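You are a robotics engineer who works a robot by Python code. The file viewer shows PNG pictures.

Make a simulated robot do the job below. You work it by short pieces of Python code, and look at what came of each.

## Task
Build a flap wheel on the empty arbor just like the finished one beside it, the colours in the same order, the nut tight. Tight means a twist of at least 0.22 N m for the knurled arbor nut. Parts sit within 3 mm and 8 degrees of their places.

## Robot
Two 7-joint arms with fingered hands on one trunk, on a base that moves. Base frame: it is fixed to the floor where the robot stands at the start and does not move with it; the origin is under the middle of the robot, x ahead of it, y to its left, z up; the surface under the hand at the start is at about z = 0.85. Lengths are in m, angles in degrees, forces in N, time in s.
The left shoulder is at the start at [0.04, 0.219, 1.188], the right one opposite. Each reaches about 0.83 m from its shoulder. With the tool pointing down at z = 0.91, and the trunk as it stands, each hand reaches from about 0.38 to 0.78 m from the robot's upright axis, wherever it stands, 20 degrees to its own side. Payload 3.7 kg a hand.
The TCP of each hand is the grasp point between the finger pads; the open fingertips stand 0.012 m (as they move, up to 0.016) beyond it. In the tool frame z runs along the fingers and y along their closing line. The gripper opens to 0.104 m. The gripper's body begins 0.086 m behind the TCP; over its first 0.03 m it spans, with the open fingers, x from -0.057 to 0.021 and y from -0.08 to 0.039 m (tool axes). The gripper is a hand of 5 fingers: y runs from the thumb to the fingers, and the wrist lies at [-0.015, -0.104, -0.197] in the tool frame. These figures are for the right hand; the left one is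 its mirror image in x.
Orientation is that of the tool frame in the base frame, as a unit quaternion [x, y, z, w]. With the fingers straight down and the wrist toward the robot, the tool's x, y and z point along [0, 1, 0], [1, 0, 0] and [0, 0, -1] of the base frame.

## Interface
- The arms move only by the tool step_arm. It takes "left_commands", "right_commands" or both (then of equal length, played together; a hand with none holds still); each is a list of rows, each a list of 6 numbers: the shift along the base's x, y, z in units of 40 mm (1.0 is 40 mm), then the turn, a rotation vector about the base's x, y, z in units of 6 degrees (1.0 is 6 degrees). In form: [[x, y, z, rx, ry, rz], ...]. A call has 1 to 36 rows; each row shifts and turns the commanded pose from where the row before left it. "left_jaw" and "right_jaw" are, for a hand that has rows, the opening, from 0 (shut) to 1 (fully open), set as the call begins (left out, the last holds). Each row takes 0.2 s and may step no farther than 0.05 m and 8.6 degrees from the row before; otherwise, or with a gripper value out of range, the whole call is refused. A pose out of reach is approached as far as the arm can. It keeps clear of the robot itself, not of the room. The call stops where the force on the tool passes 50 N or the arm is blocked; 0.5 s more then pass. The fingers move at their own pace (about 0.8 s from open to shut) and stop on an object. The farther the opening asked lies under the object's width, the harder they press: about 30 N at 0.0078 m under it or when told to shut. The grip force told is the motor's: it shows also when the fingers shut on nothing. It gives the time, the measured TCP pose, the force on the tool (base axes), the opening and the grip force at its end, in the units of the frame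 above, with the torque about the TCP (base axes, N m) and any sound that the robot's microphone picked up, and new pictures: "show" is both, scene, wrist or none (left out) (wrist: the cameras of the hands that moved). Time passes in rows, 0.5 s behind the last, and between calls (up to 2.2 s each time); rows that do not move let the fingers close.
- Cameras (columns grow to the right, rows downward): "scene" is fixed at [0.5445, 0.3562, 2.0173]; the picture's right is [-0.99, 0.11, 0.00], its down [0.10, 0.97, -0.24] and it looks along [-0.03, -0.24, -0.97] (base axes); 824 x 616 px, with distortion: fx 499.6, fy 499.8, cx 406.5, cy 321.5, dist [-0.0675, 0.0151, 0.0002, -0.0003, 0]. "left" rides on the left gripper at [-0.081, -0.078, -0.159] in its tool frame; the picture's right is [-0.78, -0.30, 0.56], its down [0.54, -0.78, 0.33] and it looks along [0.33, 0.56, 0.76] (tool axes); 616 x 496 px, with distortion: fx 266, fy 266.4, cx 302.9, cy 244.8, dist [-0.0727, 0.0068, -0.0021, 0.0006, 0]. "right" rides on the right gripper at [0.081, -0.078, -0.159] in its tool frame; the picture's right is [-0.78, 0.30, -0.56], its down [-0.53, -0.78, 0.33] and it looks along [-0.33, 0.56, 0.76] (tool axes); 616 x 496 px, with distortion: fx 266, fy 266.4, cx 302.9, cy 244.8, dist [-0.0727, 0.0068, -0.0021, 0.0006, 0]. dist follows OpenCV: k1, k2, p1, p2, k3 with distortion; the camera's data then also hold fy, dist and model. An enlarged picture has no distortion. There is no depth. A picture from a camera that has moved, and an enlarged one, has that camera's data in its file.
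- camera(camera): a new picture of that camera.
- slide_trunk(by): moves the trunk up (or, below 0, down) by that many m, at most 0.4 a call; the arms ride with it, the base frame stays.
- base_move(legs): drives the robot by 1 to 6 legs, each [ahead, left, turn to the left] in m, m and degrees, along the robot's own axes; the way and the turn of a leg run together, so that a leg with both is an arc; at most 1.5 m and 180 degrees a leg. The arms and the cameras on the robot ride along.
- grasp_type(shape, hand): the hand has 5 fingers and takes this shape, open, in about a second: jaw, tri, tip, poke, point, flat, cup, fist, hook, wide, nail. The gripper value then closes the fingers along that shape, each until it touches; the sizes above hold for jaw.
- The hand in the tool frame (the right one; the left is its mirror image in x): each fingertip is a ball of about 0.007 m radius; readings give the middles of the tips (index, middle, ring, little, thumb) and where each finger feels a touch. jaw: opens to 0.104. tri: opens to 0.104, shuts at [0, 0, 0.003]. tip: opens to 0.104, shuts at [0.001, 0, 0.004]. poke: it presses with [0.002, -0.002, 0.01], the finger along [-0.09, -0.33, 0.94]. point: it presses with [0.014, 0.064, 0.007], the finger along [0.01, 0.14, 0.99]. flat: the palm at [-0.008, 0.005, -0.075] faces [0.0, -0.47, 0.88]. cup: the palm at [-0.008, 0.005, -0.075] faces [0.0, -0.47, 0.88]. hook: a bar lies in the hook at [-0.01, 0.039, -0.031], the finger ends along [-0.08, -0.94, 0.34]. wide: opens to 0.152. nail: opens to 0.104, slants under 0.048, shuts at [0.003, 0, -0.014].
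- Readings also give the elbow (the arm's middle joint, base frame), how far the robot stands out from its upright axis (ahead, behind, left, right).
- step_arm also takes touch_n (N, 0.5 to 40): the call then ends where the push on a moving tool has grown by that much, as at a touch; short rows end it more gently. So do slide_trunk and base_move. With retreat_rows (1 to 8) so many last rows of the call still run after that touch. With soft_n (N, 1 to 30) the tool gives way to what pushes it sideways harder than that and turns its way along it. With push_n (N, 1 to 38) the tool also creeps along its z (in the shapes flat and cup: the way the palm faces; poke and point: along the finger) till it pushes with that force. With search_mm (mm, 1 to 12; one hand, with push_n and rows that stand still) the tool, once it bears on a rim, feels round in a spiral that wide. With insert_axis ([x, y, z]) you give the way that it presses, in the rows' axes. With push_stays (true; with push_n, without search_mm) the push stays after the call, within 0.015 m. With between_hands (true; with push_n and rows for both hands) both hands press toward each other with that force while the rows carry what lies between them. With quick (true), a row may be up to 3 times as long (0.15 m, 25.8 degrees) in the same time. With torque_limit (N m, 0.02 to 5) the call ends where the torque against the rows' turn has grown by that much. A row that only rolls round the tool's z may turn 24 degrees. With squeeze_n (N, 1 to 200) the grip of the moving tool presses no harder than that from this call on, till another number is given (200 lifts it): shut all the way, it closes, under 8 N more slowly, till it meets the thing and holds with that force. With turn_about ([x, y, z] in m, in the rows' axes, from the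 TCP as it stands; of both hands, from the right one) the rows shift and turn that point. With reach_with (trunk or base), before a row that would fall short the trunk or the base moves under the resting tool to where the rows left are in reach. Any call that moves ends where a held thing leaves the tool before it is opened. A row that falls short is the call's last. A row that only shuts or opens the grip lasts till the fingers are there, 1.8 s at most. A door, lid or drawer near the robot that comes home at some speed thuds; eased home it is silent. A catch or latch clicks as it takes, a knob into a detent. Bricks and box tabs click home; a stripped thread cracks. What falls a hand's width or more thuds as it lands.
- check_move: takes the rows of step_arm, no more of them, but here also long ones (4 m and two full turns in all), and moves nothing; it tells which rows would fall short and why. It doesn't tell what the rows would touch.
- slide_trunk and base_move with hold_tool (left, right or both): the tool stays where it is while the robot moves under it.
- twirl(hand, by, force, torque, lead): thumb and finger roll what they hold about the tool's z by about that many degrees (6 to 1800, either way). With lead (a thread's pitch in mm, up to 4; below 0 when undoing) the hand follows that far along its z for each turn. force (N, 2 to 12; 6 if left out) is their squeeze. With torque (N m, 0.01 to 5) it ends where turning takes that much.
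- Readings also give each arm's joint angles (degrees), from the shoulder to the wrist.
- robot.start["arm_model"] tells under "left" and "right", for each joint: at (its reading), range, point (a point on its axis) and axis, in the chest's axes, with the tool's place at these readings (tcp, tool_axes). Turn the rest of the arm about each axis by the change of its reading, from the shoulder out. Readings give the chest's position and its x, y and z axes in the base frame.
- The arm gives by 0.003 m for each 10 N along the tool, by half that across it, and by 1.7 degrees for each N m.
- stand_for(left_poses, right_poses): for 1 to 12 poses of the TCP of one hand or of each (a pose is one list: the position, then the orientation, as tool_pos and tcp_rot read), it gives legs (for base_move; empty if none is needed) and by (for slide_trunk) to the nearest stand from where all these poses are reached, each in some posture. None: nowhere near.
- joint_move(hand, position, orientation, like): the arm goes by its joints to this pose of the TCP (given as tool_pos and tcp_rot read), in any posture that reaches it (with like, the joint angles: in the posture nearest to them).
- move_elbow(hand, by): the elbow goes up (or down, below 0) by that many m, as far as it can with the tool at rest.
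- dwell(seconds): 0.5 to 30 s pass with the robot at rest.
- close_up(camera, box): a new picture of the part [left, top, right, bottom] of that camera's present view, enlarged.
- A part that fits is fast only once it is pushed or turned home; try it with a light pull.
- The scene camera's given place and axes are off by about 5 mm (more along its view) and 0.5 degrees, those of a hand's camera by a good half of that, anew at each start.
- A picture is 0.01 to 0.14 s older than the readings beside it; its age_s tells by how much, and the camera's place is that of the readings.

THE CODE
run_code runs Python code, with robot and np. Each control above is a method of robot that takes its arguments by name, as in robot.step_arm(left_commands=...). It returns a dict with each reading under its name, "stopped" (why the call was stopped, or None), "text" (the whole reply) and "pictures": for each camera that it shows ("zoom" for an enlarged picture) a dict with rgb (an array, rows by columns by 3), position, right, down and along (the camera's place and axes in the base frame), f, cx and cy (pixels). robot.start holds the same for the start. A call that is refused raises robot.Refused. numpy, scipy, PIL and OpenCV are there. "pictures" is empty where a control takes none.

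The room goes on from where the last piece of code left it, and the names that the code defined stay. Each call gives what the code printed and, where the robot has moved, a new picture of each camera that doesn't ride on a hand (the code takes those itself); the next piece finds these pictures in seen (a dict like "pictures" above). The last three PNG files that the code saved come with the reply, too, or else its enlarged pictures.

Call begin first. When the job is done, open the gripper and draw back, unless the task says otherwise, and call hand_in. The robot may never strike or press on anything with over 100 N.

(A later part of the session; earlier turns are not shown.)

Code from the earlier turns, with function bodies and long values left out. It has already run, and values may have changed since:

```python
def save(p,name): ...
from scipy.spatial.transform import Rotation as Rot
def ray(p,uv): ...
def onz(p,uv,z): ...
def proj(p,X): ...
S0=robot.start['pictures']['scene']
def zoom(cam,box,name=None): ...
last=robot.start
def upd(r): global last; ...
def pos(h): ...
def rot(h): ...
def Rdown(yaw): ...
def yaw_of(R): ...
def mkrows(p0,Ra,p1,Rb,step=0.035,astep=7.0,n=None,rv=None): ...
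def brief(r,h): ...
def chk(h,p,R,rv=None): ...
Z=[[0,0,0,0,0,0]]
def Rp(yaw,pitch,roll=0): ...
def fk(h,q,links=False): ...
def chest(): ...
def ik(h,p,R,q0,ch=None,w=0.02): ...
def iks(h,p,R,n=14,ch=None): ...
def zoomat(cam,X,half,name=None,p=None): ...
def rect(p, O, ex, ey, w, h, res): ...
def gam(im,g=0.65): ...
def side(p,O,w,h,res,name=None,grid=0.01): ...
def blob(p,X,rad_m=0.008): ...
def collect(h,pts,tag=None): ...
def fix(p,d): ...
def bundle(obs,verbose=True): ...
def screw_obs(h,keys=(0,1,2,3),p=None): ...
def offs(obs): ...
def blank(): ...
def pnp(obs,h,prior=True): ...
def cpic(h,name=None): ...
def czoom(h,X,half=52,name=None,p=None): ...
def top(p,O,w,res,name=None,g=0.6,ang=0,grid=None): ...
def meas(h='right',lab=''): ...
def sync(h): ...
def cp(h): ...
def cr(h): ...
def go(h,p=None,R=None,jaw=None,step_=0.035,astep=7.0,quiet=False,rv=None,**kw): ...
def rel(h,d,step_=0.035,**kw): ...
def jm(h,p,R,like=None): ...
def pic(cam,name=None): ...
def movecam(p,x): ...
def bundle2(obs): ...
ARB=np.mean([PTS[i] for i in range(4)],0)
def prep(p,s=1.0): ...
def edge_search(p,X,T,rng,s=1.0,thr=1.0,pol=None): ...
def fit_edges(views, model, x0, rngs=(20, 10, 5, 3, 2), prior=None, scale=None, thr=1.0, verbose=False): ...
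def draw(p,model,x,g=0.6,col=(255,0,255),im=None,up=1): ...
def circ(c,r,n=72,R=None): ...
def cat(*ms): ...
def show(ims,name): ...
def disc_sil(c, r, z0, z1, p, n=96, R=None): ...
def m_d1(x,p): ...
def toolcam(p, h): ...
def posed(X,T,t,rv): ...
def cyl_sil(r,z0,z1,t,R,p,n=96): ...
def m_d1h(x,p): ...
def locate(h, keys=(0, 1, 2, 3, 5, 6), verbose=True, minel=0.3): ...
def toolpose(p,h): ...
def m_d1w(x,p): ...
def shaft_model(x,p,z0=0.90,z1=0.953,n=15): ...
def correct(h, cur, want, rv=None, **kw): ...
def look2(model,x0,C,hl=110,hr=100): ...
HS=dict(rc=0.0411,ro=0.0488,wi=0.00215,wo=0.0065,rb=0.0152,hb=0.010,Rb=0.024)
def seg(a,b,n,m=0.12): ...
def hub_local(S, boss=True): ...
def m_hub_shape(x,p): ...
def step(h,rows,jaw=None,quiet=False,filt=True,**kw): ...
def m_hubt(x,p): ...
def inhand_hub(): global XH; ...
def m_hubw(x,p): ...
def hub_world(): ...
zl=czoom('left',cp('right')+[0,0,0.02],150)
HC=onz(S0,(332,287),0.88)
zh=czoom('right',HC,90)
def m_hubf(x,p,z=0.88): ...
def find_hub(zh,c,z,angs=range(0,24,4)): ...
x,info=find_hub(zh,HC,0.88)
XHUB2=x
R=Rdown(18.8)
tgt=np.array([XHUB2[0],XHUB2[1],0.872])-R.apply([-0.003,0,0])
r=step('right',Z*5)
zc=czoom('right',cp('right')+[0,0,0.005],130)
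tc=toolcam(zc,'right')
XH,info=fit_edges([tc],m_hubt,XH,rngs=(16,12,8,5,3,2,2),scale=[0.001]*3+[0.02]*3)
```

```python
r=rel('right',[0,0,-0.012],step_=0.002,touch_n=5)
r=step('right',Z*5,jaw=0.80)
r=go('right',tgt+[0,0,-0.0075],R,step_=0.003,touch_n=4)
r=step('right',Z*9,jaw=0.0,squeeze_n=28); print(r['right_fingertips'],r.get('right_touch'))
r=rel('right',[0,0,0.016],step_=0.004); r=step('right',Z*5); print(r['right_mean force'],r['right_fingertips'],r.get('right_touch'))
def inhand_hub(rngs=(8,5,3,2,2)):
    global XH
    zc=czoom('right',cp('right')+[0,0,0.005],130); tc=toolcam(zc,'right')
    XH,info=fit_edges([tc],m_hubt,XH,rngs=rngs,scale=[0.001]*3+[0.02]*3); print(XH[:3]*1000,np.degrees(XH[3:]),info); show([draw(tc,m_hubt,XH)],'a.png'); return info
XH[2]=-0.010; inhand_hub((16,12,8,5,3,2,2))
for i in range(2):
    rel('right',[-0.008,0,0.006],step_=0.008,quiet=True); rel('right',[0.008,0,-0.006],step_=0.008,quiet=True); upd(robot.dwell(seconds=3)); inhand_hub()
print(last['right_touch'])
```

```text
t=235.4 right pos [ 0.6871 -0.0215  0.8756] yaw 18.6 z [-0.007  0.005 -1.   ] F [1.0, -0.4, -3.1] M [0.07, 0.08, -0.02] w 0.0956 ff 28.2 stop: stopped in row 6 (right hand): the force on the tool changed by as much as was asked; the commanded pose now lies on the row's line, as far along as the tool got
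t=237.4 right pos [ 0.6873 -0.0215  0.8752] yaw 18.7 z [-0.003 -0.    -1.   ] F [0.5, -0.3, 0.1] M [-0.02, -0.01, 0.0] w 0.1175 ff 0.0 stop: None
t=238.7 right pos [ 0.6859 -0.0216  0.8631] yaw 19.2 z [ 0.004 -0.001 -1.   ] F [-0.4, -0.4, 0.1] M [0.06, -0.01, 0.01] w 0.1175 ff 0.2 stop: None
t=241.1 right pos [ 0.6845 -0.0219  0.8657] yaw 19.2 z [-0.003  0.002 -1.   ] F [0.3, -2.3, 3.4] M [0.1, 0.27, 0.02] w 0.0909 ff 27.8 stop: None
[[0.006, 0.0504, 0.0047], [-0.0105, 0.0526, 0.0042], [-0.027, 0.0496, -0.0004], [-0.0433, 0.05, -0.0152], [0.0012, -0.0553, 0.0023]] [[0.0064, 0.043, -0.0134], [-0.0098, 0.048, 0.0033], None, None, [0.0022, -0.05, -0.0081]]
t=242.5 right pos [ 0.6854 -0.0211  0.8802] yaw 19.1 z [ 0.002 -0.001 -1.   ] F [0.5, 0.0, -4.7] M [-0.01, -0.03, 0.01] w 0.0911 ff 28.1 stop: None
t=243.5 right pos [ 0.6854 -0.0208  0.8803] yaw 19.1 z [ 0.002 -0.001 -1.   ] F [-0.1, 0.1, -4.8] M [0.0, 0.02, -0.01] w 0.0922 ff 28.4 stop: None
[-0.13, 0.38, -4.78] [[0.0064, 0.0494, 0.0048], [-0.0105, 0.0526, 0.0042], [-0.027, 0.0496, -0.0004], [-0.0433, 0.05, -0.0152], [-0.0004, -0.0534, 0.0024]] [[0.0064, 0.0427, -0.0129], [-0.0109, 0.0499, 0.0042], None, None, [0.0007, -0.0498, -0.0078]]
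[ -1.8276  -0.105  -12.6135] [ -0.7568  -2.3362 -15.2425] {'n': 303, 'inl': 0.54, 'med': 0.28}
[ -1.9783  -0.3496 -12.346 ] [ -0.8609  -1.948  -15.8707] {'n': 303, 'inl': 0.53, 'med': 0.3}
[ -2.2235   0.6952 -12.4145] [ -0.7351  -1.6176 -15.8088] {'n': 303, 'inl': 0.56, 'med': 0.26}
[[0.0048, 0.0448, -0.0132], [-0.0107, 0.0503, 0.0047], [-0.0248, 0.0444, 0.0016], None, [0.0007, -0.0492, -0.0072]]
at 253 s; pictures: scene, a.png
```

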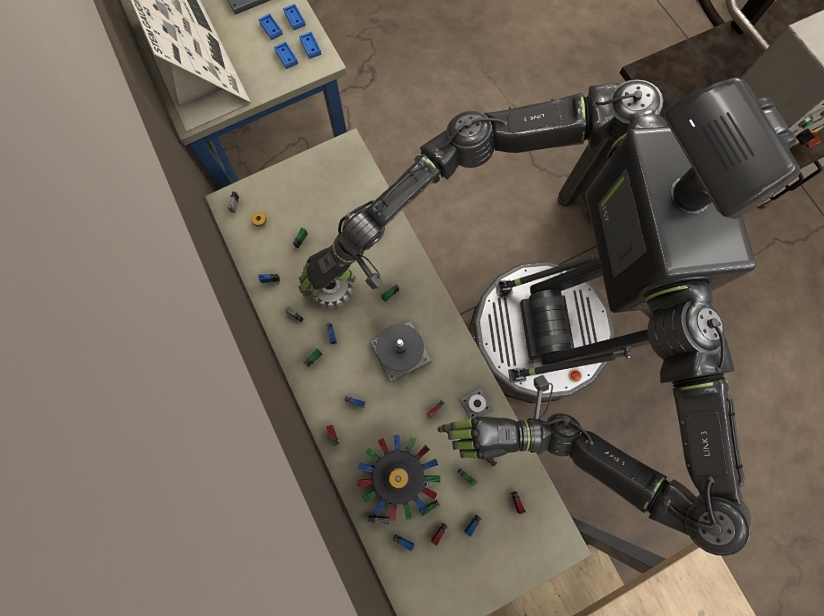

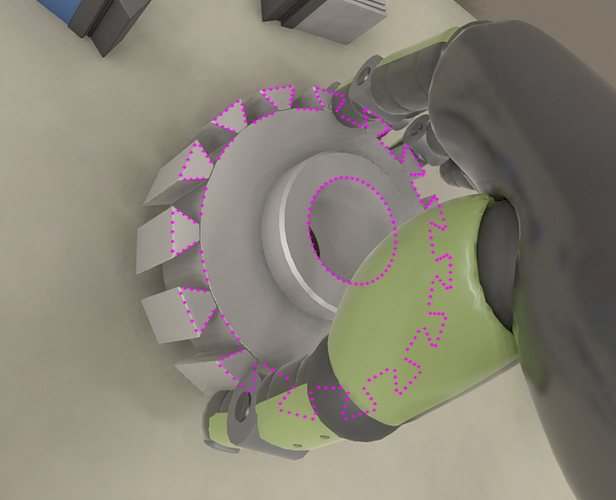

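```python
def held(r,h,w): 
    assert not r['stopped'],r['stopped']
    assert r[h+'_force'][2]<-w*0.5,'weight gone'
R=Rdown(18.7); tgt=np.array([ARB[0],ARB[1],0.980+0.030])-R.apply(XH[:3])
r=rel('right',[0,0,0.05],step_=0.01); held(r,'right',5); inhand_hub()
r=go('right',[0.64,0.03,tgt[2]],R,step_=0.012); held(r,'right',5); assert inhand_hub()['inl']>0.4
r=go('right',tgt,R,step_=0.012); held(r,'right',5); assert inhand_hub()['inl']>0.4
def hub_world():
    global XH
    xr,pr=locate('right'); zr=movecam(czoom('right',cp('right')+[0,0,0.005],130,None,pr),xr)
    tp,tR=toolpose(zr,'right'); x0=np.r_[tp+tR.apply(XH[:3]),0,0,XH[5]+np.radians(yaw_of(tR))]
    x,info=fit_edges([zr],m_hubw,x0,rngs=(12,8,5,3,2,2),scale=[0.001]*3+[0.02]*3)
    Rh=Rot.from_rotvec([x[3],x[4],0]); bot=x[:3]+Rh.apply([0,0,-0.03])
    print('top',x[:3]*1000,'bottom off',(bot[:2]-ARB[:2])*1000,'ang',np.degrees(x[3:]),info)
    xl,pl=locate('left',verbose=False); zl=movecam(czoom('left',x[:3]-[0,0,0.02],120,None,pl),xl)
    show([draw(zl,m_hubw,x),draw(zr,m_hubw,x)],'a.png'); return x,bot
x,bot=hub_world()
```

```text
t=254.6 right pos [ 0.6862 -0.0235  0.9331] yaw 19.1 z [ 0.002 -0.001 -1.   ] F [0.7, -0.2, -5.5] M [0.02, 0.01, 0.03] w 0.0916 ff 27.9 stop: None
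[ -2.4616   0.822  -12.0816] [ -0.928   -1.6689 -15.1641] {'n': 303, 'inl': 0.55, 'med': 0.28}
t=257.0 right pos [0.6418 0.0313 0.9977] yaw 18.6 z [ 0.001  0.004 -1.   ] F [0.0, -0.8, -4.3] M [-0.01, -0.02, 0.0] w 0.0915 ff 27.7 stop: None
[ -2.5901   0.7403 -11.9652] [ -0.7395  -1.8411 -15.0801] {'n': 303, 'inl': 0.54, 'med': 0.36}
t=260.5 right pos [0.5384 0.1478 0.9989] yaw 18.6 z [-0.001  0.006 -1.   ] F [0.2, 0.2, -3.6] M [0.02, -0.04, 0.01] w 0.0918 ff 28.1 stop: None
[ -2.2859   0.7898 -10.4311] [  0.5538  -4.2589 -15.1146] {'n': 303, 'inl': 0.55, 'med': 0.31}
locate right [2, 3] [ 0.28 -0.05 -0.25] [-0.01  0.    0.08]
top [ 538.1141  145.8191 1010.4218] bottom off [ 0.5104 -1.5256] ang [-3.9398 -0.8603  3.3202] {'n': 303, 'inl': 0.54, 'med': 0.34}
at 261 s; pictures: scene, a.png
```

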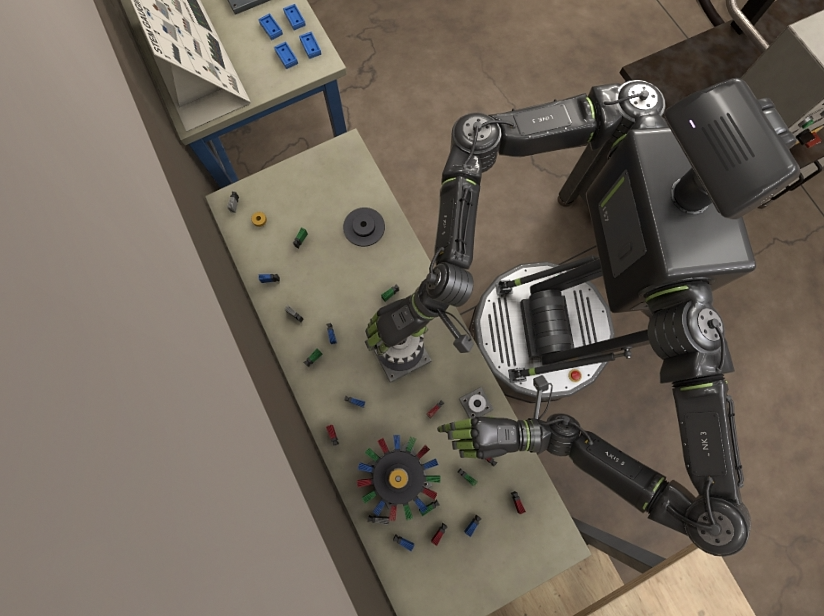

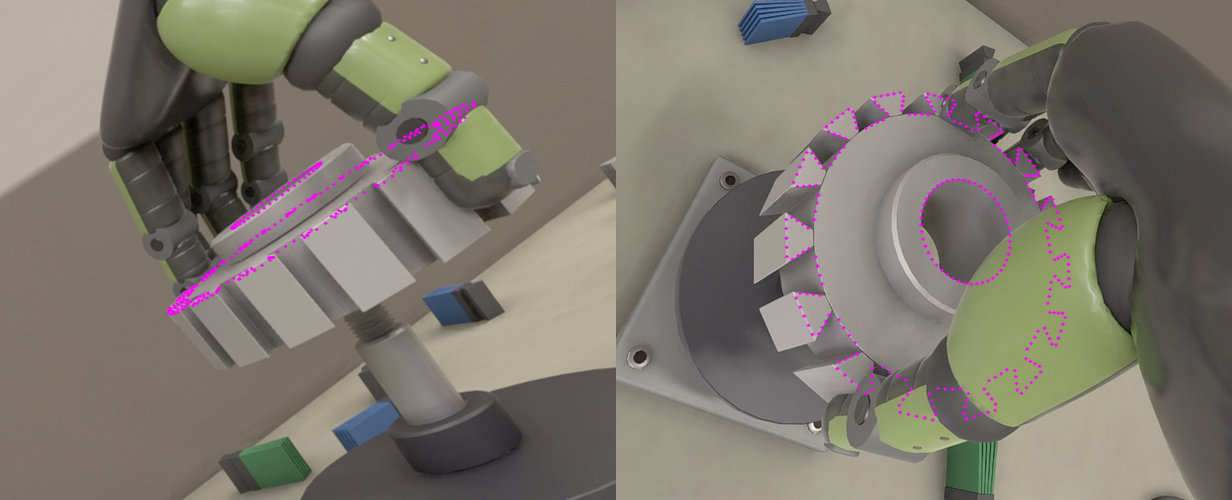

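```python
r=correct('right',bot,[ARB[0],ARB[1],0.976],[-x[3],-x[4],0],step_=0.008)
r=rel('right',[0,0,-0.047],step_=0.005,touch_n=4)
x,bot=hub_world()
```

```text
t=261.3 right pos [0.5359 0.1484 0.9952] yaw 18.6 z [-0.018  0.077 -0.997] F [-0.3, 0.7, -4.1] M [0.05, -0.04, 0.0] w 0.0918 ff 27.7 stop: None
t=263.7 right pos [0.5377 0.1457 0.9457] yaw 18.6 z [-0.017  0.072 -0.997] F [0.8, 0.9, -4.8] M [-0.01, 0.02, 0.02] w 0.0919 ff 27.8 stop: None
locate right [2, 3] [-0.49  0.31  0.37] [ 0.03 -0.01 -0.22]
top [537.8458 143.4799 956.9196] bottom off [-0.4488 -1.827 ] ang [-0.0447  0.4598  3.1777] {'n': 303, 'inl': 0.55, 'med': 0.32}
at 264 s; pictures: scene, a.png
```

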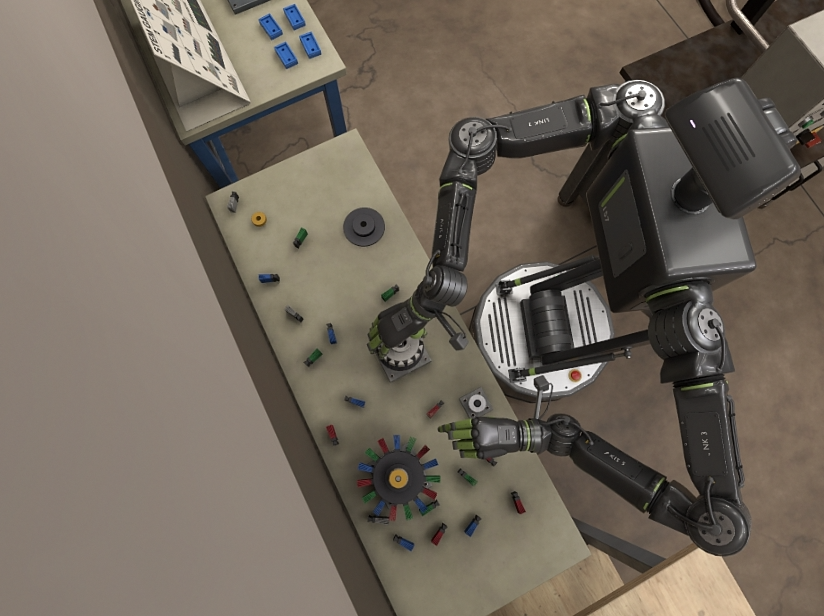

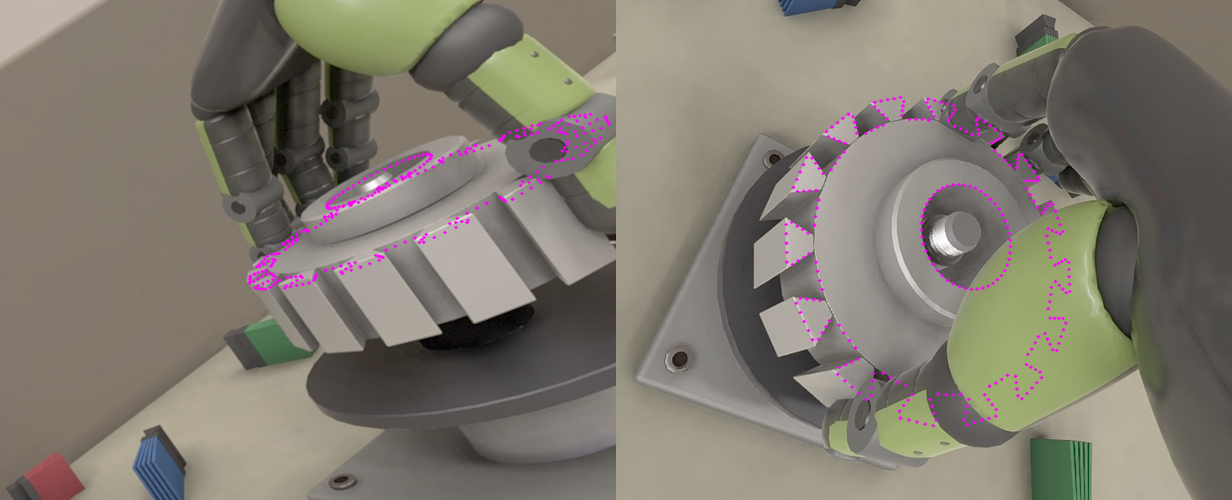

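```python
r=correct('right',bot,[ARB[0],ARB[1],bot[2]],[-x[3],-x[4],0],filt=False)
x,bot=hub_world()
if np.linalg.norm(bot[:2]-ARB[:2])>0.0005:
    r=correct('right',bot,[ARB[0],ARB[1],bot[2]],filt=False)
r=rel('right',[0,0,-0.026],step_=0.002,touch_n=5)
x,bot=hub_world()
```

```text
t=264.2 right pos [0.5377 0.1497 0.947 ] yaw 18.5 z [-0.01   0.069 -0.998] F [0.2, -1.0, -4.6] M [0.02, 0.04, -0.03] w 0.0919 ff 27.8 stop: None
locate right [2, 3] [-0.56 -0.15 -0.44] [-0.    0.03 -0.11]
top [538.033  146.3553 957.1901] bottom off [0.0201 0.8515] ang [-0.4208 -0.0781  3.3874] {'n': 303, 'inl': 0.56, 'med': 0.27}
t=264.9 right pos [0.5369 0.1471 0.9462] yaw 18.5 z [-0.01   0.071 -0.997] F [-0.2, -0.6, -5.2] M [0.01, -0.01, -0.01] w 0.0919 ff 28.0 stop: None
t=268.3 right pos [0.5366 0.1484 0.9253] yaw 18.6 z [-0.008  0.075 -0.997] F [0.5, -1.4, -4.2] M [0.03, -0.04, 0.01] w 0.0919 ff 28.1 stop: stopped in row 13 (right hand): the force on the tool changed by as much as was asked; the commanded pose now lies on the row's line, as far along as the tool got
locate right [2, 3] [ 0.96  0.48 -0.93] [ 0.03 -0.04 -0.2 ]
top [538.063  145.0812 933.6766] bottom off [ 0.0927 -0.2384] ang [-0.0689 -0.1594  3.5019] {'n': 303, 'inl': 0.56, 'med': 0.36}
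at 268 s; pictures: scene, a.png
```

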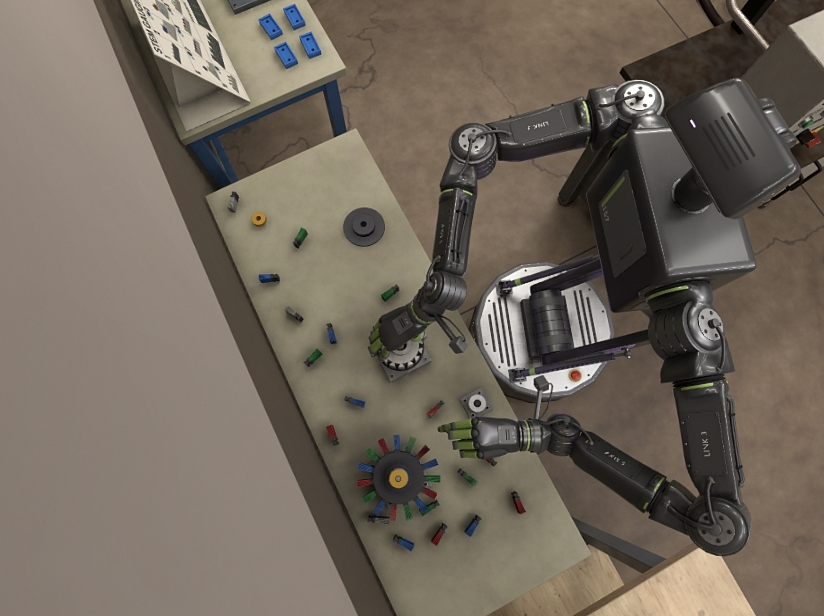

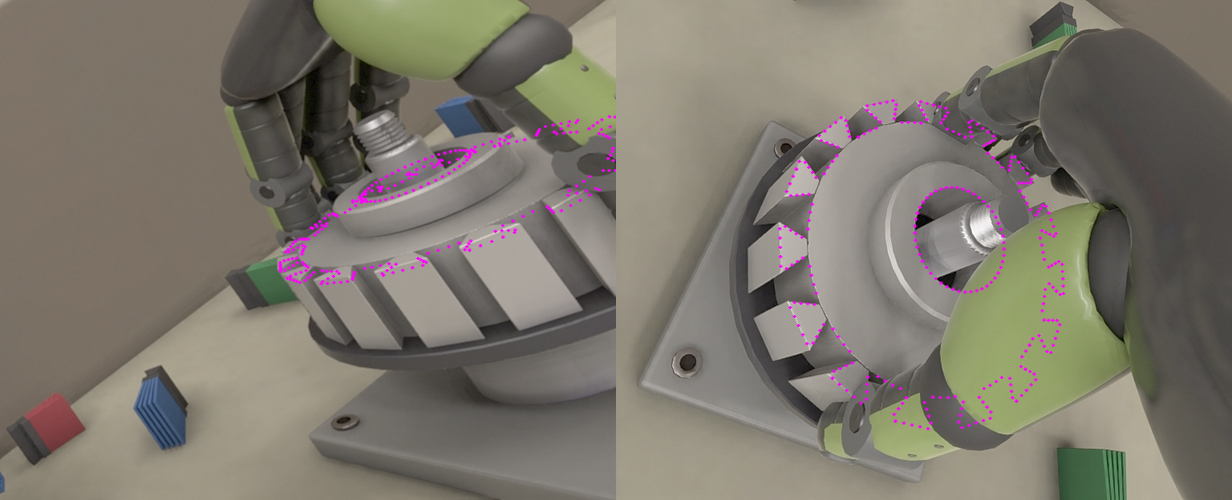

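```python
r=step('right',Z*6,jaw=0.82)
r=rel('right',[0,0,0.08],step_=0.01,touch_n=6)
go('right',[0.52,0.03,1.01],Rdown(20),quiet=True)
r=upd(robot.grasp_type(shape='tip',hand='right')); step('right',Z*4,jaw=0.3,quiet=True)
HV=[]
HT=np.array([ARB[0],ARB[1],0.935])
def hubview(h,half=110):
    x_,p_=locate(h); z=movecam(czoom(h,HT,half,None,p_),x_); HV.append(z); return z
go('right',[0.52,0.05,0.98],Rdown(20),quiet=True); hubview('right',100)
go('right',[0.60,0.06,0.98],Rdown(20),quiet=True); hubview('right',110)
go('right',[0.45,0.06,0.98],Rdown(0),quiet=True); hubview('right',90)
go('right',[0.50,-0.22,1.05],Rdown(0),quiet=True)
go('left',[0.48,0.28,1.03],Rp(-10,25),quiet=True)
go('left',[0.53,0.24,0.99],Rdown(-20),quiet=True); hubview('left',100)
go('left',[0.60,0.22,0.99],Rdown(-75),quiet=True); hubview('left',100)
go('left',[0.44,0.17,0.99],Rdown(40),quiet=True); hubview('left',100)
def m_hs(x,p):
    S=dict(rc=x[4],ro=x[5],wi=x[6],wo=x[7],rb=x[8],hb=x[9]); X,T=hub_local(S)
    i=[k for k,v in enumerate(HV) if v is p][0]
    return posed(X,T,x[:3]+x[10+3*i:13+3*i],[0,0,x[3]])
x0=np.r_[HT,np.radians(3.5),[HS[k] for k in ('rc','ro','wi','wo','rb','hb')],np.zeros(3*len(HV))]
x,info=fit_edges(HV,m_hs,x0,rngs=(10,6,4,3,2,2),prior=lambda x:x[10:]/0.00005,scale=np.r_[[0.001]*3,0.02,[0.001]*(len(x0)-4)])
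print(x[:3]*1000,np.degrees(x[3]),x[4:10]*1000,info); print((x[10:]*1000).reshape(-1,3).round(2))
show([draw(v,m_hs,x) for v in HV[:2]],'a.png');show([draw(v,m_hs,x) for v in HV[3:5]],'b.png'); XHS=x
```

```text
t=270.7 right pos [0.5364 0.1489 0.925 ] yaw 18.6 z [-0.008  0.075 -0.997] F [0.0, -0.2, -0.3] M [0.0, -0.02, 0.01] w 0.1245 ff 0.1 stop: None
t=274.4 right pos [0.5358 0.1494 1.0016] yaw 18.6 z [-0.008  0.075 -0.997] F [-0.3, 0.4, 0.4] M [-0.01, -0.01, 0.01] w 0.1245 ff 0.0 stop: None
locate right [1, 2] [-0.58  0.83  0.3 ] [0.03 0.02 0.13]
locate right [1, 2] [-0.27 -0.29  0.3 ] [-0.02  0.02  0.13]
locate right [1, 2] [ 0.17 -0.6  -0.55] [-0.03  0.01 -0.01]
locate left [1, 2, 3, 6] [-0.75  0.27  0.18] [ 0.04 -0.02 -0.05]
locate left [2, 3] [ 1.14  0.39 -0.02] [ 0.03 -0.09 -0.02]
locate left [1, 2, 5] [ 0.08 -0.22  1.37] [ 0.02 -0.04 -0.02]
[538.5763 145.8386 935.6509] 3.6413363266952268 [41.5456 49.1136  2.0142  6.7614 15.2299 12.284 ] {'n': 1818, 'inl': 0.97, 'med': 0.2}
[[ 0.06  0.07  0.03]
 [ 0.12  0.07 -0.03]
 [-0.06  0.09 -0.05]
 [-0.15 -0.08  0.03]
 [ 0.   -0.07  0.03]
 [ 0.04 -0.09 -0.  ]]
at 295 s; pictures: scene, a.png, b.png
```

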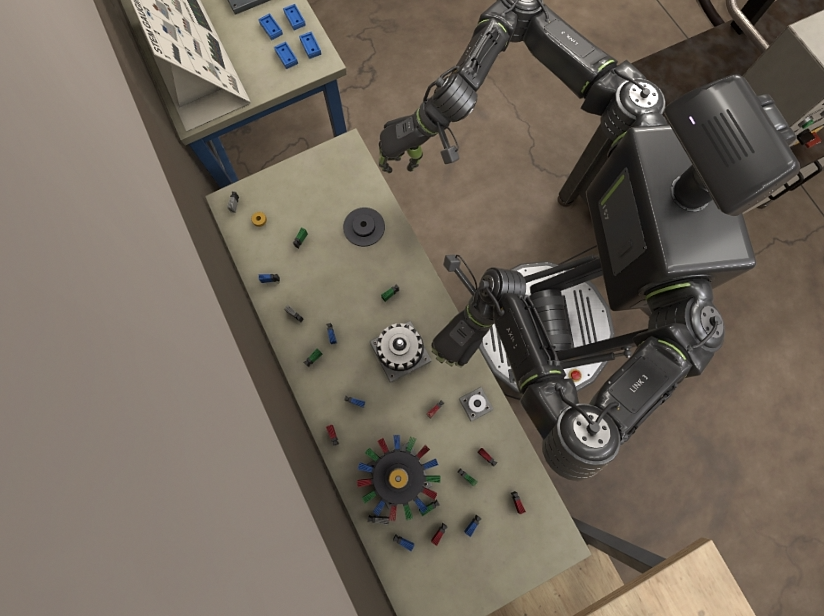

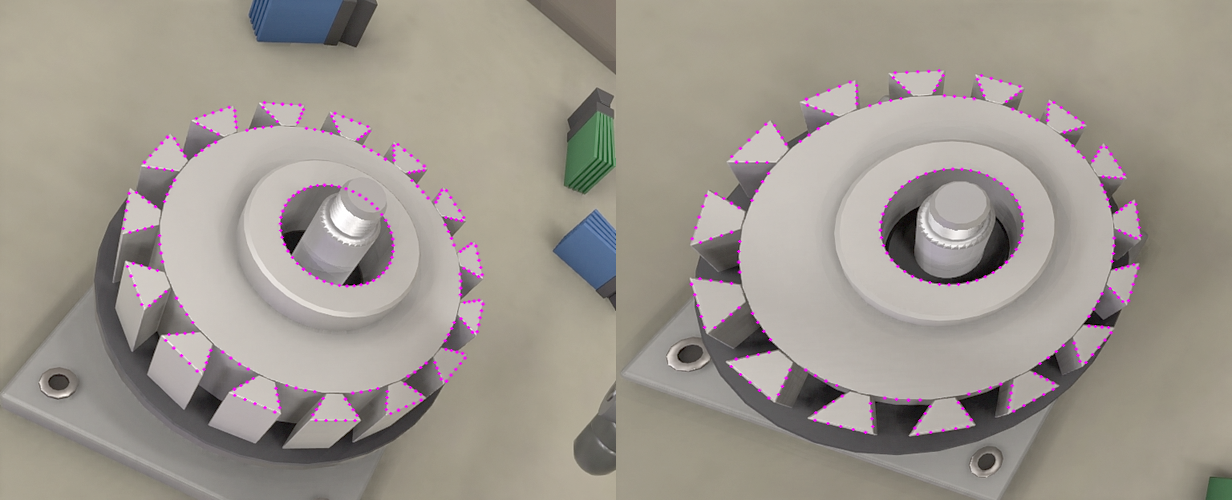

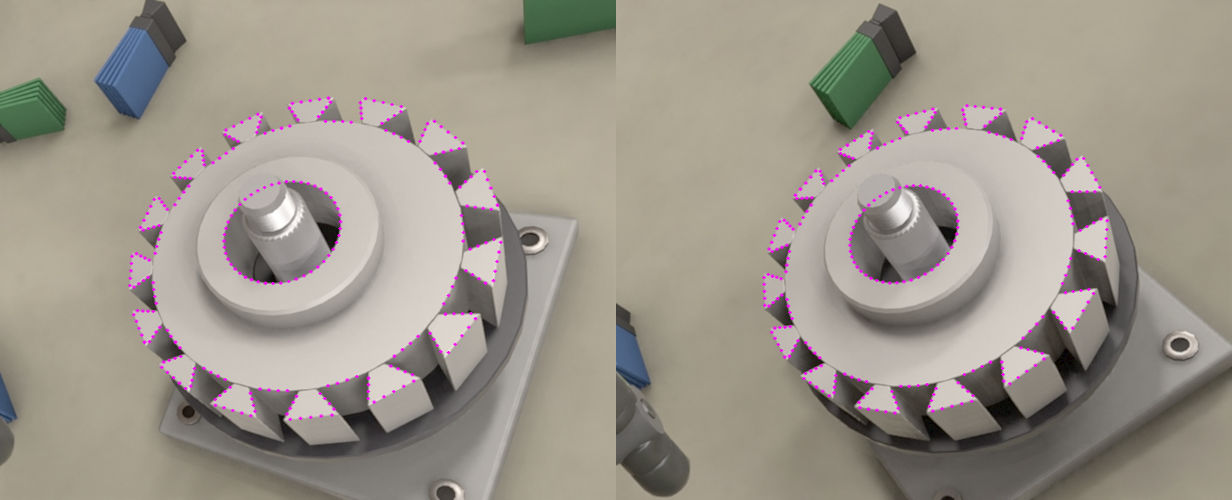

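```python
HS.update(rc=XHS[4],ro=XHS[5],wi=XHS[6],wo=XHS[7],rb=XHS[8],hb=XHS[9]); HL=hub_local(HS); HUB=np.r_[XHS[:3],XHS[3]]
za_=zoom('scene',[200,150,420,330]); zb_=zoom('scene',[290,270,480,430]); zc_=zoom('scene',[330,410,540,570])
raw=dict(G1=(za_,(367,322),(397,270)),B1=(za_,(308,432),(243,433)),G2=(zb_,(460,62),(402,100)),B2=(zb_,(199,205),(214,275)),G3=(zb_,(110,358),(160,303)),B3=(zb_,(259,488),(337,508)),R1=(zb_,(631,502),(578,556)),
 R2=(zc_,(41,126),(16,60)),R3=(zc_,(637,203),(577,150)),G4=(zc_,(498,227),(563,278)),R4=(zc_,(708,312),(740,391)),B4=(zc_,(577,400),(533,470)),R5=(zc_,(449,433),(407,507)),B5=(zc_,(257,483),(327,526)),G5=(zc_,(422,350),(355,388)),
 X1=(za_,(163,148),(146,205)),X2=(za_,(388,573),(337,533)),X3=(zc_,(158,411),(237,417)))
FLAP={}
for k,(p,a,b) in raw.items():
    A,B=onz(p,a,0.88),onz(p,b,0.88); ph=np.arctan2(*(B-A)[1::-1]); m=(A+B)/2+[0.003,0.004,0]
    FLAP[k]=np.r_[m[:2]-0.0224*np.array([np.cos(ph),np.sin(ph)]),0.85,ph]; print(k,m[:2].round(3),'phi %.0f'%np.degrees(ph),'len %.3f'%np.linalg.norm(B-A))
FS=np.array([5.5,7.6,2.77,9.5,15.5,5.3,4.95,44.9,6.6,30.,30.,30.])/1000
def flap_prisms(S):
    w0,x1,w1,x2,x3,wc,wl,x4,wt,hr,hc,hl=S; H=0.03
    def P(xa,wa,xb,wb,h): return (np.array([[xa,-wa],[xb,-wb],[xb,wb],[xa,wa]]),H/2-h/2,H/2+h/2)
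    return [P(0,w0,x1,w1,hr),P(x1,w1-0.0002,x2,w1-0.0002,0.028),P(x2,wc,x3,wc,hc),P(x3,wl,x4,wt,hl)]
def flap_edges(S):
    ms=[];part=[]
    for j,(poly,z0,z1) in enumerate(flap_prisms(S)):
        if j==1: continue
        for i in range(4):
            a,b=poly[i],poly[(i+1)%4]
            if (j==0 and i==1) or (j==3 and i==3): continue
            n=[[5,0,5,7],[4,6,4,6],[12,5,12,0]][[0,0,1,2][j]][i]
            for z in (z0,z1): ms.append(seg([*a,z],[*b,z],n)); part+=[j]*n
        for i in range(4):
            if (j==0 and i in(1,2)) or (j==3 and i in (0,3)): continue
            ms.append(seg([*poly[i],z0],[*poly[i],z1],12,0.06)); part+=[j]*12
    return (*cat(*ms),np.array(part))
def hits(prisms,X,c,eps=0.00012):
    # is the way from X to the camera c blocked by one of the (slightly shrunk) prisms
    d=c-X; blocked=np.zeros(len(X),bool)
    for poly,z0,z1 in prisms:
        e=np.roll(poly,-1,0)-poly; n=np.c_[e[:,1],-e[:,0]]; n/=np.linalg.norm(n,axis=1,keepdims=True)
        N=np.vstack([np.c_[n,np.zeros(len(n))],[0,0,1],[0,0,-1]]); b=np.r_[(n*poly).sum(1),z1,-z0]-eps
        num=b-X@N.T; den=d@N.T; den=np.where(np.abs(den)<1e-12,1e-12,den); t=num/den
        tin=np.where(den<0,t,-np.inf).max(1); tout=np.where(den>0,t,np.inf).min(1)
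        blocked|=(np.maximum(tin,0)<np.minimum(tout,1))
    return blocked
def capsule_block(X,c,caps):
    blocked=np.zeros(len(X),bool); d=c-X; d/=np.linalg.norm(d,axis=1,keepdims=True)
    for a,b,r in caps:
        for t in np.linspace(0,1,max(2,int(np.linalg.norm(b-a)/0.004))):
            q=a+t*(b-a)-X; s=np.maximum((q*d).sum(1),0); blocked|=np.linalg.norm(q-s[:,None]*d,axis=1)<r
    return blocked
FE=flap_edges(FS); FP=flap_prisms(FS)
def flap_model(t,R,p,FE_=None,FP_=None):
    X,T,part=FE_ or FE; c=R.inv().apply(p['position']-t); key=p.get('_vk'); 
    tag=(np.round(c,3).tobytes(),np.round(t,3).tobytes())
    Xw=R.apply(X)+t
    if key is not None and key[0]==tag: vis=key[1]
    else:
        vis=~hits(FP_ or FP,X,c)
        if 'caps' in p: vis&=~capsule_block(Xw,p['position'],p['caps'])
        p['_vk']=(tag,vis)
    return Xw,R.apply(T),vis
def m_flap_table(x,p): return flap_model(np.array([x[0],x[1],0.85]),Rot.from_euler('z',x[2]),p)
go('left',[0.45,0.30,1.06],Rdown(0),quiet=True)
GV=[]; g=FLAP['G2']; gc=g[:3]+[0.022*np.cos(g[3]),0.022*np.sin(g[3]),0.015]
for P_,y in [([0.55,0.0,0.92],120),([0.55,0.0,0.92],50),([0.56,-0.02,0.92],-20),([0.50,-0.03,0.92],-70)]:
    print(ik('right',P_,Rdown(y),last['right_joint angles'])[1:])
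blank()
```

```text
G1 [ 0.756 -0.162] phi -122 len 0.045
B1 [ 0.838 -0.064] phi -5 len 0.047
G2 [0.549 0.004] phi 28 len 0.044
B2 [0.696 0.09 ] phi 98 len 0.045
G3 [0.743 0.142] phi -137 len 0.044
B3 [0.653 0.252] phi 160 len 0.048
R1 [0.475 0.29 ] phi 39 len 0.045
R2 [0.709 0.323] phi -73 len 0.042
R3 [0.372 0.408] phi -47 len 0.046
G4 [0.423 0.445] phi 136 len 0.047
R4 [0.319 0.511] phi 104 len 0.046
B4 [0.422 0.546] phi 49 len 0.046
R5 [0.497 0.557] phi 52 len 0.046
B5 [0.576 0.567] phi 144 len 0.046
G5 [0.513 0.5  ] phi 22 len 0.044
X1 [ 0.92  -0.275] phi 73 len 0.047
X2 [0.781 0.031] phi -44 len 0.047
X3 [0.625 0.513] phi 170 len 0.045
(np.float64(0.0029569234635562595), np.float64(25.161847179324745))
(np.float64(0.00013311556439111127), np.float64(45.99831747140078))
(np.float64(0.000708372282269616), np.float64(29.884484716117242))
(np.float64(0.0016761495066838078), np.float64(16.046663675174287))
at 298 s; pictures: scene, a.png
```

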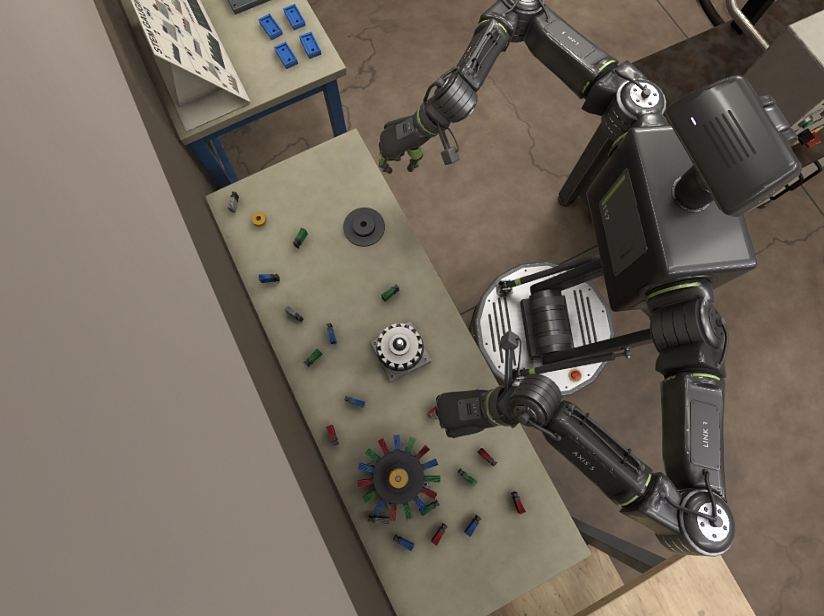

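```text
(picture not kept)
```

```python
go('right',[0.53,-0.05,1.0],Rdown(-20),jaw=0.5,quiet=True)
for P_,y in [([0.53,-0.03,0.925],-60),([0.56,-0.03,0.925],0),([0.58,0.01,0.925],60),([0.57,0.02,0.925],115)]:
    t=chk('right',P_,Rdown(y))
    if not t.startswith('every'): print(t); continue
    r=go('right',P_,Rdown(y)); x_,p_=locate('right'); GV.append(movecam(czoom('right',gc,56,None,p_),x_))
def m_fs(x,p):
    i=[k for k,v in enumerate(GV) if v is p][0]; S=x[4:16]
    return flap_model(x[:3]+x[16+3*i:19+3*i],Rot.from_euler('z',x[3]),p,flap_edges(S),flap_prisms(S))
x=np.r_[g[:2],g[3]]
x,info=fit_edges(GV,m_flap_table,x,rngs=(30,20,12,8,5,3),scale=[0.001,0.001,0.02]); print(x,info)
x0=np.r_[x[:2],0.85,x[2],FS,np.zeros(3*len(GV))]
x,info=fit_edges(GV,m_fs,x0,rngs=(8,5,4,3),prior=lambda x:np.r_[x[16:]/0.0002,(x[4:16]-FS)/0.001],scale=np.r_[[0.001]*3,0.02,[0.001]*(len(x0)-4)])
print(x[:3]*1000,np.degrees(x[3]),(x[4:16]*1000).round(2),info); print((x[16:]*1000).reshape(-1,3).round(2))
ims=[draw(v,m_fs,x) for v in GV]; show(ims[:2],'a.png'); show(ims[2:],'b.png'); XFS=x
```

```text
t=301.7 right pos [ 0.5306 -0.0311  0.9236] yaw -60.3 z [-0.003 -0.003 -1.   ] F [0.2, 0.7, 0.5] M [0.01, -0.03, -0.03] w 0.0492 ff 0.1 stop: None
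locate right [1] [-0.28  0.6   0.1 ] [ 0.03  0.02 -0.01]
t=304.5 right pos [ 0.5598 -0.0304  0.924 ] yaw 0.2 z [-0.     0.006 -1.   ] F [0.7, 0.1, -0.9] M [0.0, -0.01, -0.01] w 0.0492 ff 0.1 stop: None
locate right [1] [-0.18 -0.31 -0.08] [-0.02  0.01 -0.  ]
t=306.7 right pos [0.5789 0.011  0.9241] yaw 60.3 z [ 0.001  0.004 -1.   ] F [-0.5, 0.4, 0.2] M [0.01, -0.01, 0.02] w 0.0492 ff 0.0 stop: None
locate right [0, 1, 2, 6] [0.2  0.91 0.76] [ 0.09 -0.02  0.08]
t=309.3 right pos [0.569  0.0209 0.9241] yaw 115.2 z [-0.001 -0.006 -1.   ] F [0.1, 0.1, 0.4] M [-0.01, -0.03, 0.0] w 0.0492 ff 0.0 stop: None
locate right [1, 5, 6] [-0.45 -0.36 -0.04] [ 0.13  0.01 -0.06]
[ 0.5294 -0.0098  0.5656] {'n': 631, 'inl': 0.5, 'med': 0.69}
[529.6541  -9.8087 848.9792] 32.260039862378875 [ 5.52  7.62  2.83  9.28 15.53  5.31  4.88 44.88  6.75 29.74 29.68 28.8 ] {'n': 631, 'inl': 0.79, 'med': 0.28}
[[-0.12  0.13 -0.63]
 [-0.06 -0.19  0.57]
 [ 0.1   0.14 -0.02]
 [ 0.08 -0.07  0.07]]
at 309 s; pictures: scene, a.png, b.png
```

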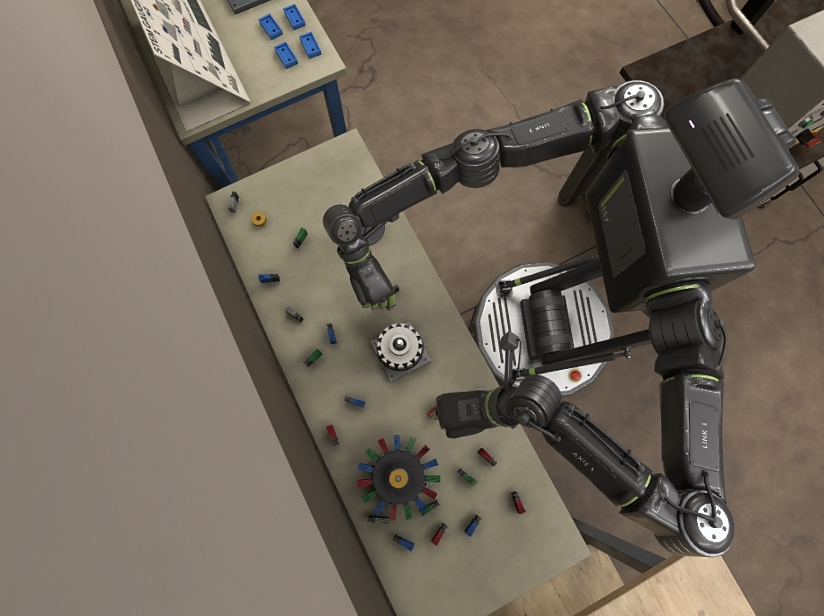

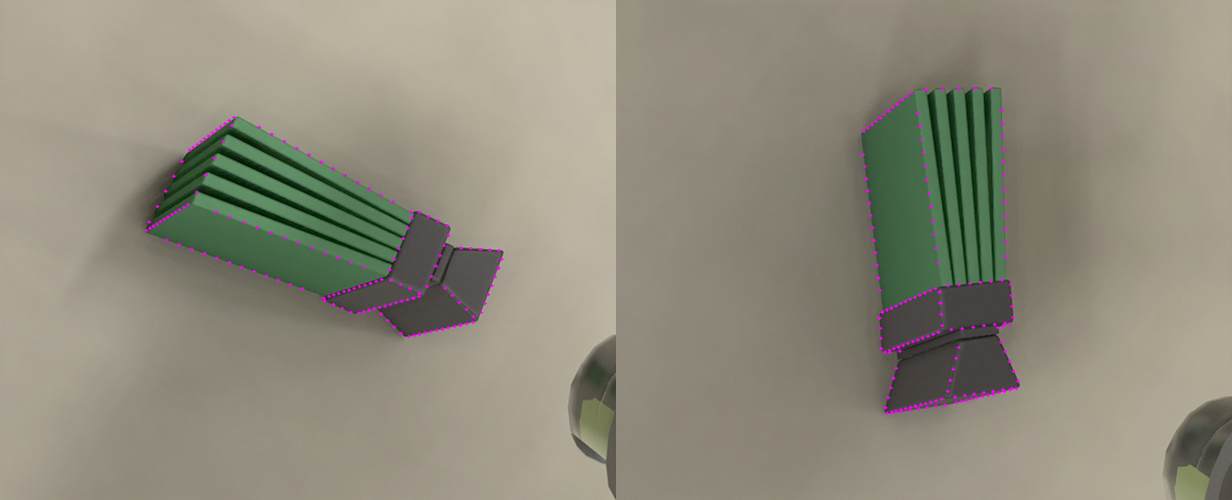

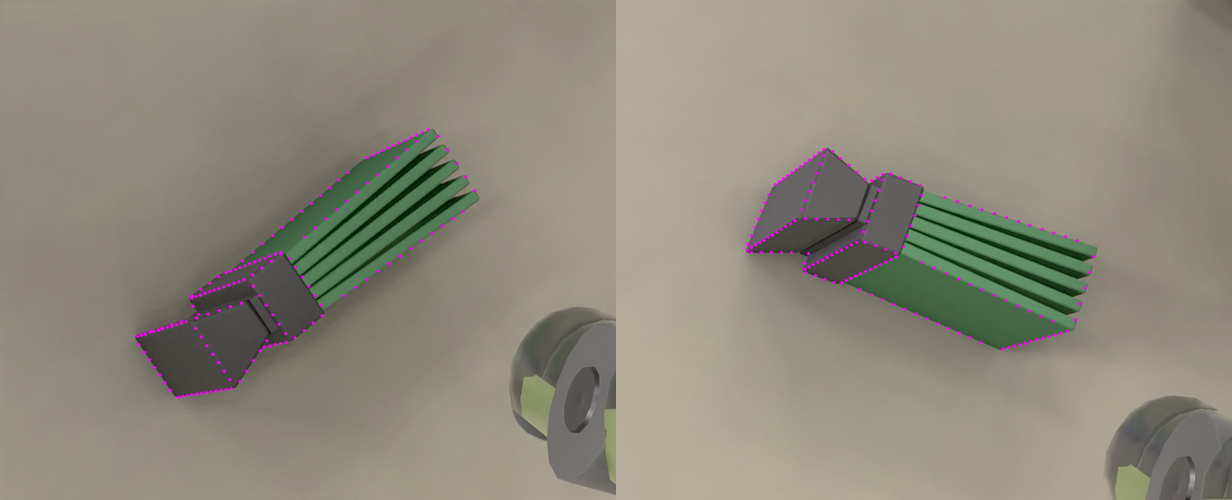

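```python
FS=XFS[4:16].copy(); FE=flap_edges(FS); FP=flap_prisms(FS); ZT=0.8495
FLAP['G2']=np.r_[XFS[:2],0.85,XFS[3]]
def wrap(a): return (a+180)%360-180
def yawA(h,phi): return wrap(phi-90 if h=='left' else phi+90)
def ikcont(h,p,yaw,ch=None):
    q=np.array([70,40,-75,100,50,-65,40.]); y0=-20 if h=='left' else 20
    for y in np.linspace(y0,yaw,2+int(abs(yaw-y0)/30)): q,e,m=ik(h,p,Rdown(y),q,ch)
    return (round(m) if e<0.1 else -1),q
CH=(np.array([0.002,0,1.187]),np.eye(3))
SLOTCOL=['R','G','B']
for k in range(15):
    a=3.6+24*k; p=[ARB[0]+0.066*np.cos(np.radians(a)),ARB[1]+0.066*np.sin(np.radians(a)),0.96]
    print(k,SLOTCOL[k%3],'%.0f'%a,[(h,round(yawA(h,a)),ikcont(h,p,yawA(h,a),CH)[0]) for h in ('left','right')])
for k,f in FLAP.items():
    if k[0]=='X': continue
    p=[f[0]+0.024*np.cos(f[3]),f[1]+0.024*np.sin(f[3]),0.885]; a=np.degrees(f[3])
    print(k,np.round(p[:2],2),[(h,round(yawA(h,a)),ikcont(h,p,yawA(h,a),CH)[0],'B',ikcont(h,p,wrap(yawA(h,a)+180),CH)[0]) for h in ('left','right')])
```

```text
0 R 4 [('left', -86, 33), ('right', 94, -1)]
1 G 28 [('left', -62, 46), ('right', 118, -1)]
2 B 52 [('left', -38, 54), ('right', 142, -1)]
3 R 76 [('left', -14, 43), ('right', 166, -1)]
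4 G 100 [('left', 10, 34), ('right', -170, -1)]
5 B 124 [('left', 34, 25), ('right', -146, -1)]
6 R 148 [('left', 58, 19), ('right', -122, -1)]
7 G 172 [('left', 82, 17), ('right', -98, -1)]
8 B 196 [('left', 106, 4), ('right', -74, -1)]
9 R 220 [('left', 130, 0), ('right', -50, 5)]
10 G 244 [('left', 154, -1), ('right', -26, 16)]
11 B 268 [('left', 178, -1), ('right', -2, 25)]
12 R 292 [('left', -158, -1), ('right', 22, 30)]
13 G 316 [('left', -134, -1), ('right', 46, 27)]
14 B 340 [('left', -110, 12), ('right', 70, 17)]
G1 [ 0.76 -0.16] [('left', 148, -1, 'B', -1), ('right', -32, -1, 'B', -1)]
B1 [ 0.84 -0.06] [('left', -95, -1, 'B', -1), ('right', 85, -1, 'B', -1)]
G2 [0.55 0.  ] [('left', -58, 45, 'B', -1), ('right', 122, 20, 'B', 17)]
B2 [0.7  0.09] [('left', 8, 33, 'B', -1), ('right', -172, -1, 'B', -1)]
G3 [0.74 0.14] [('left', 133, -1, 'B', -1), ('right', -47, -1, 'B', -1)]
B3 [0.65 0.25] [('left', 70, 26, 'B', -1), ('right', -110, -1, 'B', -1)]
R1 [0.48 0.29] [('left', -51, 45, 'B', 0), ('right', 129, -1, 'B', -1)]
R2 [0.71 0.32] [('left', -163, -1, 'B', 42), ('right', 17, -1, 'B', -1)]
R3 [0.37 0.41] [('left', -137, 16, 'B', 14), ('right', 43, -1, 'B', -1)]
G4 [0.42 0.45] [('left', 46, 28, 'B', 11), ('right', -134, -1, 'B', -1)]
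R4 [0.32 0.51] [('left', 14, 26, 'B', 7), ('right', -166, -1, 'B', -1)]
B4 [0.42 0.55] [('left', -41, 42, 'B', 12), ('right', 139, -1, 'B', -1)]
R5 [0.5  0.56] [('left', -38, 40, 'B', 13), ('right', 142, -1, 'B', -1)]
B5 [0.57 0.57] [('left', 54, 49, 'B', -1), ('right', -126, -1, 'B', -1)]
G5 [0.51 0.5 ] [('left', -68, 25, 'B', 18), ('right', 112, -1, 'B', -1)]
at 309 s; pictures: none, as the robot has not moved
```

```python
GX=0.025; GZ=0.026   # grasp point (TCP) in the flap's frame
def caps_tool(h):
    ft=np.array(last[h+'_fingertips']); i,t=ft[0],ft[4]; sx=1 if h=='right' else -1
    return [(t,t+[0,-0.010,-0.028],0.0125),(t+[0,-0.010,-0.028],np.array([0.004*sx,-0.035,-0.075]),0.016),(i,i+[0,0.014,-0.028],0.0085)]
def tview(h,Xt,half,p=None):
    # enlarged picture around a tool-frame point, camera placed in the tool frame
    p=p or cpic(h); u=proj(toolcam(p,h),Xt); H,W=496,616; hx=half; hy=half*H/W
    u=np.array([np.clip(u[0],hx,W-hx),np.clip(u[1],hy,H-hy)])
    z=toolcam(zoom(h,[u[0]-hx,u[1]-hy,u[0]+hx,u[1]+hy]),h); z['caps']=caps_tool(h); return z
def fit_flap(views,t0,R0_,rngs,sig_t=0.01,sig_r=(0.2,0.2,0.2)):
    # 6-DoF; turn vector in the flap's own axes, about its middle
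    mid=np.array([0.02,0,0.015]); c0=t0+R0_.apply(mid)
    def pose(x): R=R0_*Rot.from_rotvec(x[3:]); return c0+x[:3]-R.apply(mid),R
    M=lambda x,p: flap_model(*pose(x),p)
    x,info=fit_edges(views,M,np.zeros(6),rngs=rngs,prior=lambda x:np.r_[x[:3]/sig_t,x[3:]/np.array(sig_r)],scale=[0.001]*3+[0.03]*3)
    t,R=pose(x); return t,R,info,[draw(v,M,x) for v in views]
def flap_world(name): f=FLAP[name]; return np.array([f[0],f[1],ZT]),Rot.from_euler('z',f[3])
def see_flap(h,name,coarse=True):
    # flap standing on the table, in the frame of the commanded pose
    t,R=flap_world(name); Ri=cr(h).inv(); tt=Ri.apply(t-cp(h)); Rt=Ri*R
    z=tview(h,tt+Rt.apply([0.022,0,0.015]),56); best=None
    starts=[(0,0)]+([(0.004,0),(-0.004,0),(0,0.004),(0,-0.004)] if coarse else [])
    for dx,dy in starts:
        def pose(x): return Ri.apply(np.array([x[0],x[1],ZT])-cp(h)),Ri*Rot.from_euler('z',x[2])
        x,info=fit_edges([z],lambda x,p:flap_model(*pose(x),p),[t[0]+dx,t[1]+dy,FLAP[name][3]],rngs=(28,18,12,8,5,3) if coarse else (14,8,5,3),scale=[0.001,0.001,0.03])
        t2,R2,info,ims=fit_flap([z],*pose(x),(5,3,2),0.002,(0.004,0.004,0.1))
        if best is None or info['inl']>best[2]['inl']: best=(t2,R2,info,ims)
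        if info['inl']>0.72: break
    t2,R2,info,ims=best; tw=cp(h)+cr(h).apply(t2); ex=(cr(h)*R2).apply([1,0,0]); ph=np.arctan2(ex[1],ex[0])
    print(name,'seen',(tw*1000).round(1),'phi %.1f'%np.degrees(ph),'was',(t*1000).round(1),'%.1f'%np.degrees(FLAP[name][3]),info)
    if info['inl']>0.55: FLAP[name]=np.r_[tw[:2],ZT,ph]
    return info,ims[0]
def grasp_pose(h,name,mode='A'):
    t,R=flap_world(name); y=yawA(h,np.degrees(FLAP[name][3]))
    if mode=='B': y=wrap(y+180)
    return t+R.apply([GX,0,GZ]),Rdown(y)
P_,R=grasp_pose('right','G2'); print(P_,yaw_of(R),chk('right',P_,R))
go('right',P_+[0,0,0.035],R,jaw=0.3)
info,im=see_flap('right','G2',False); show([im],'a.png')
```

```text
[0.5508 0.0035 0.8755] 122.2600398623789 every row is in reach
right fingertips at the last pose, as now bent (base frame): [[0.534, 0.03, 0.871], [0.562, 0.004, 0.922], [0.577, 0.009, 0.93], [0.587, 0.014, 0.937], [0.569, -0.026, 0.871]]
t=310.2 right pos [0.5497 0.0024 0.9098] yaw 122.0 z [ 0.001 -0.002 -1.   ] F [-0.1, -0.6, -0.5] M [0.0, -0.04, 0.03] w 0.0314 ff 0.0 stop: None
G2 seen [530.8  -8.9 848.7] phi 32.2 was [529.7  -9.8 849.5] 32.3 {'n': 120, 'inl': 0.87, 'med': 0.26}
at 310 s; pictures: scene, a.png
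```

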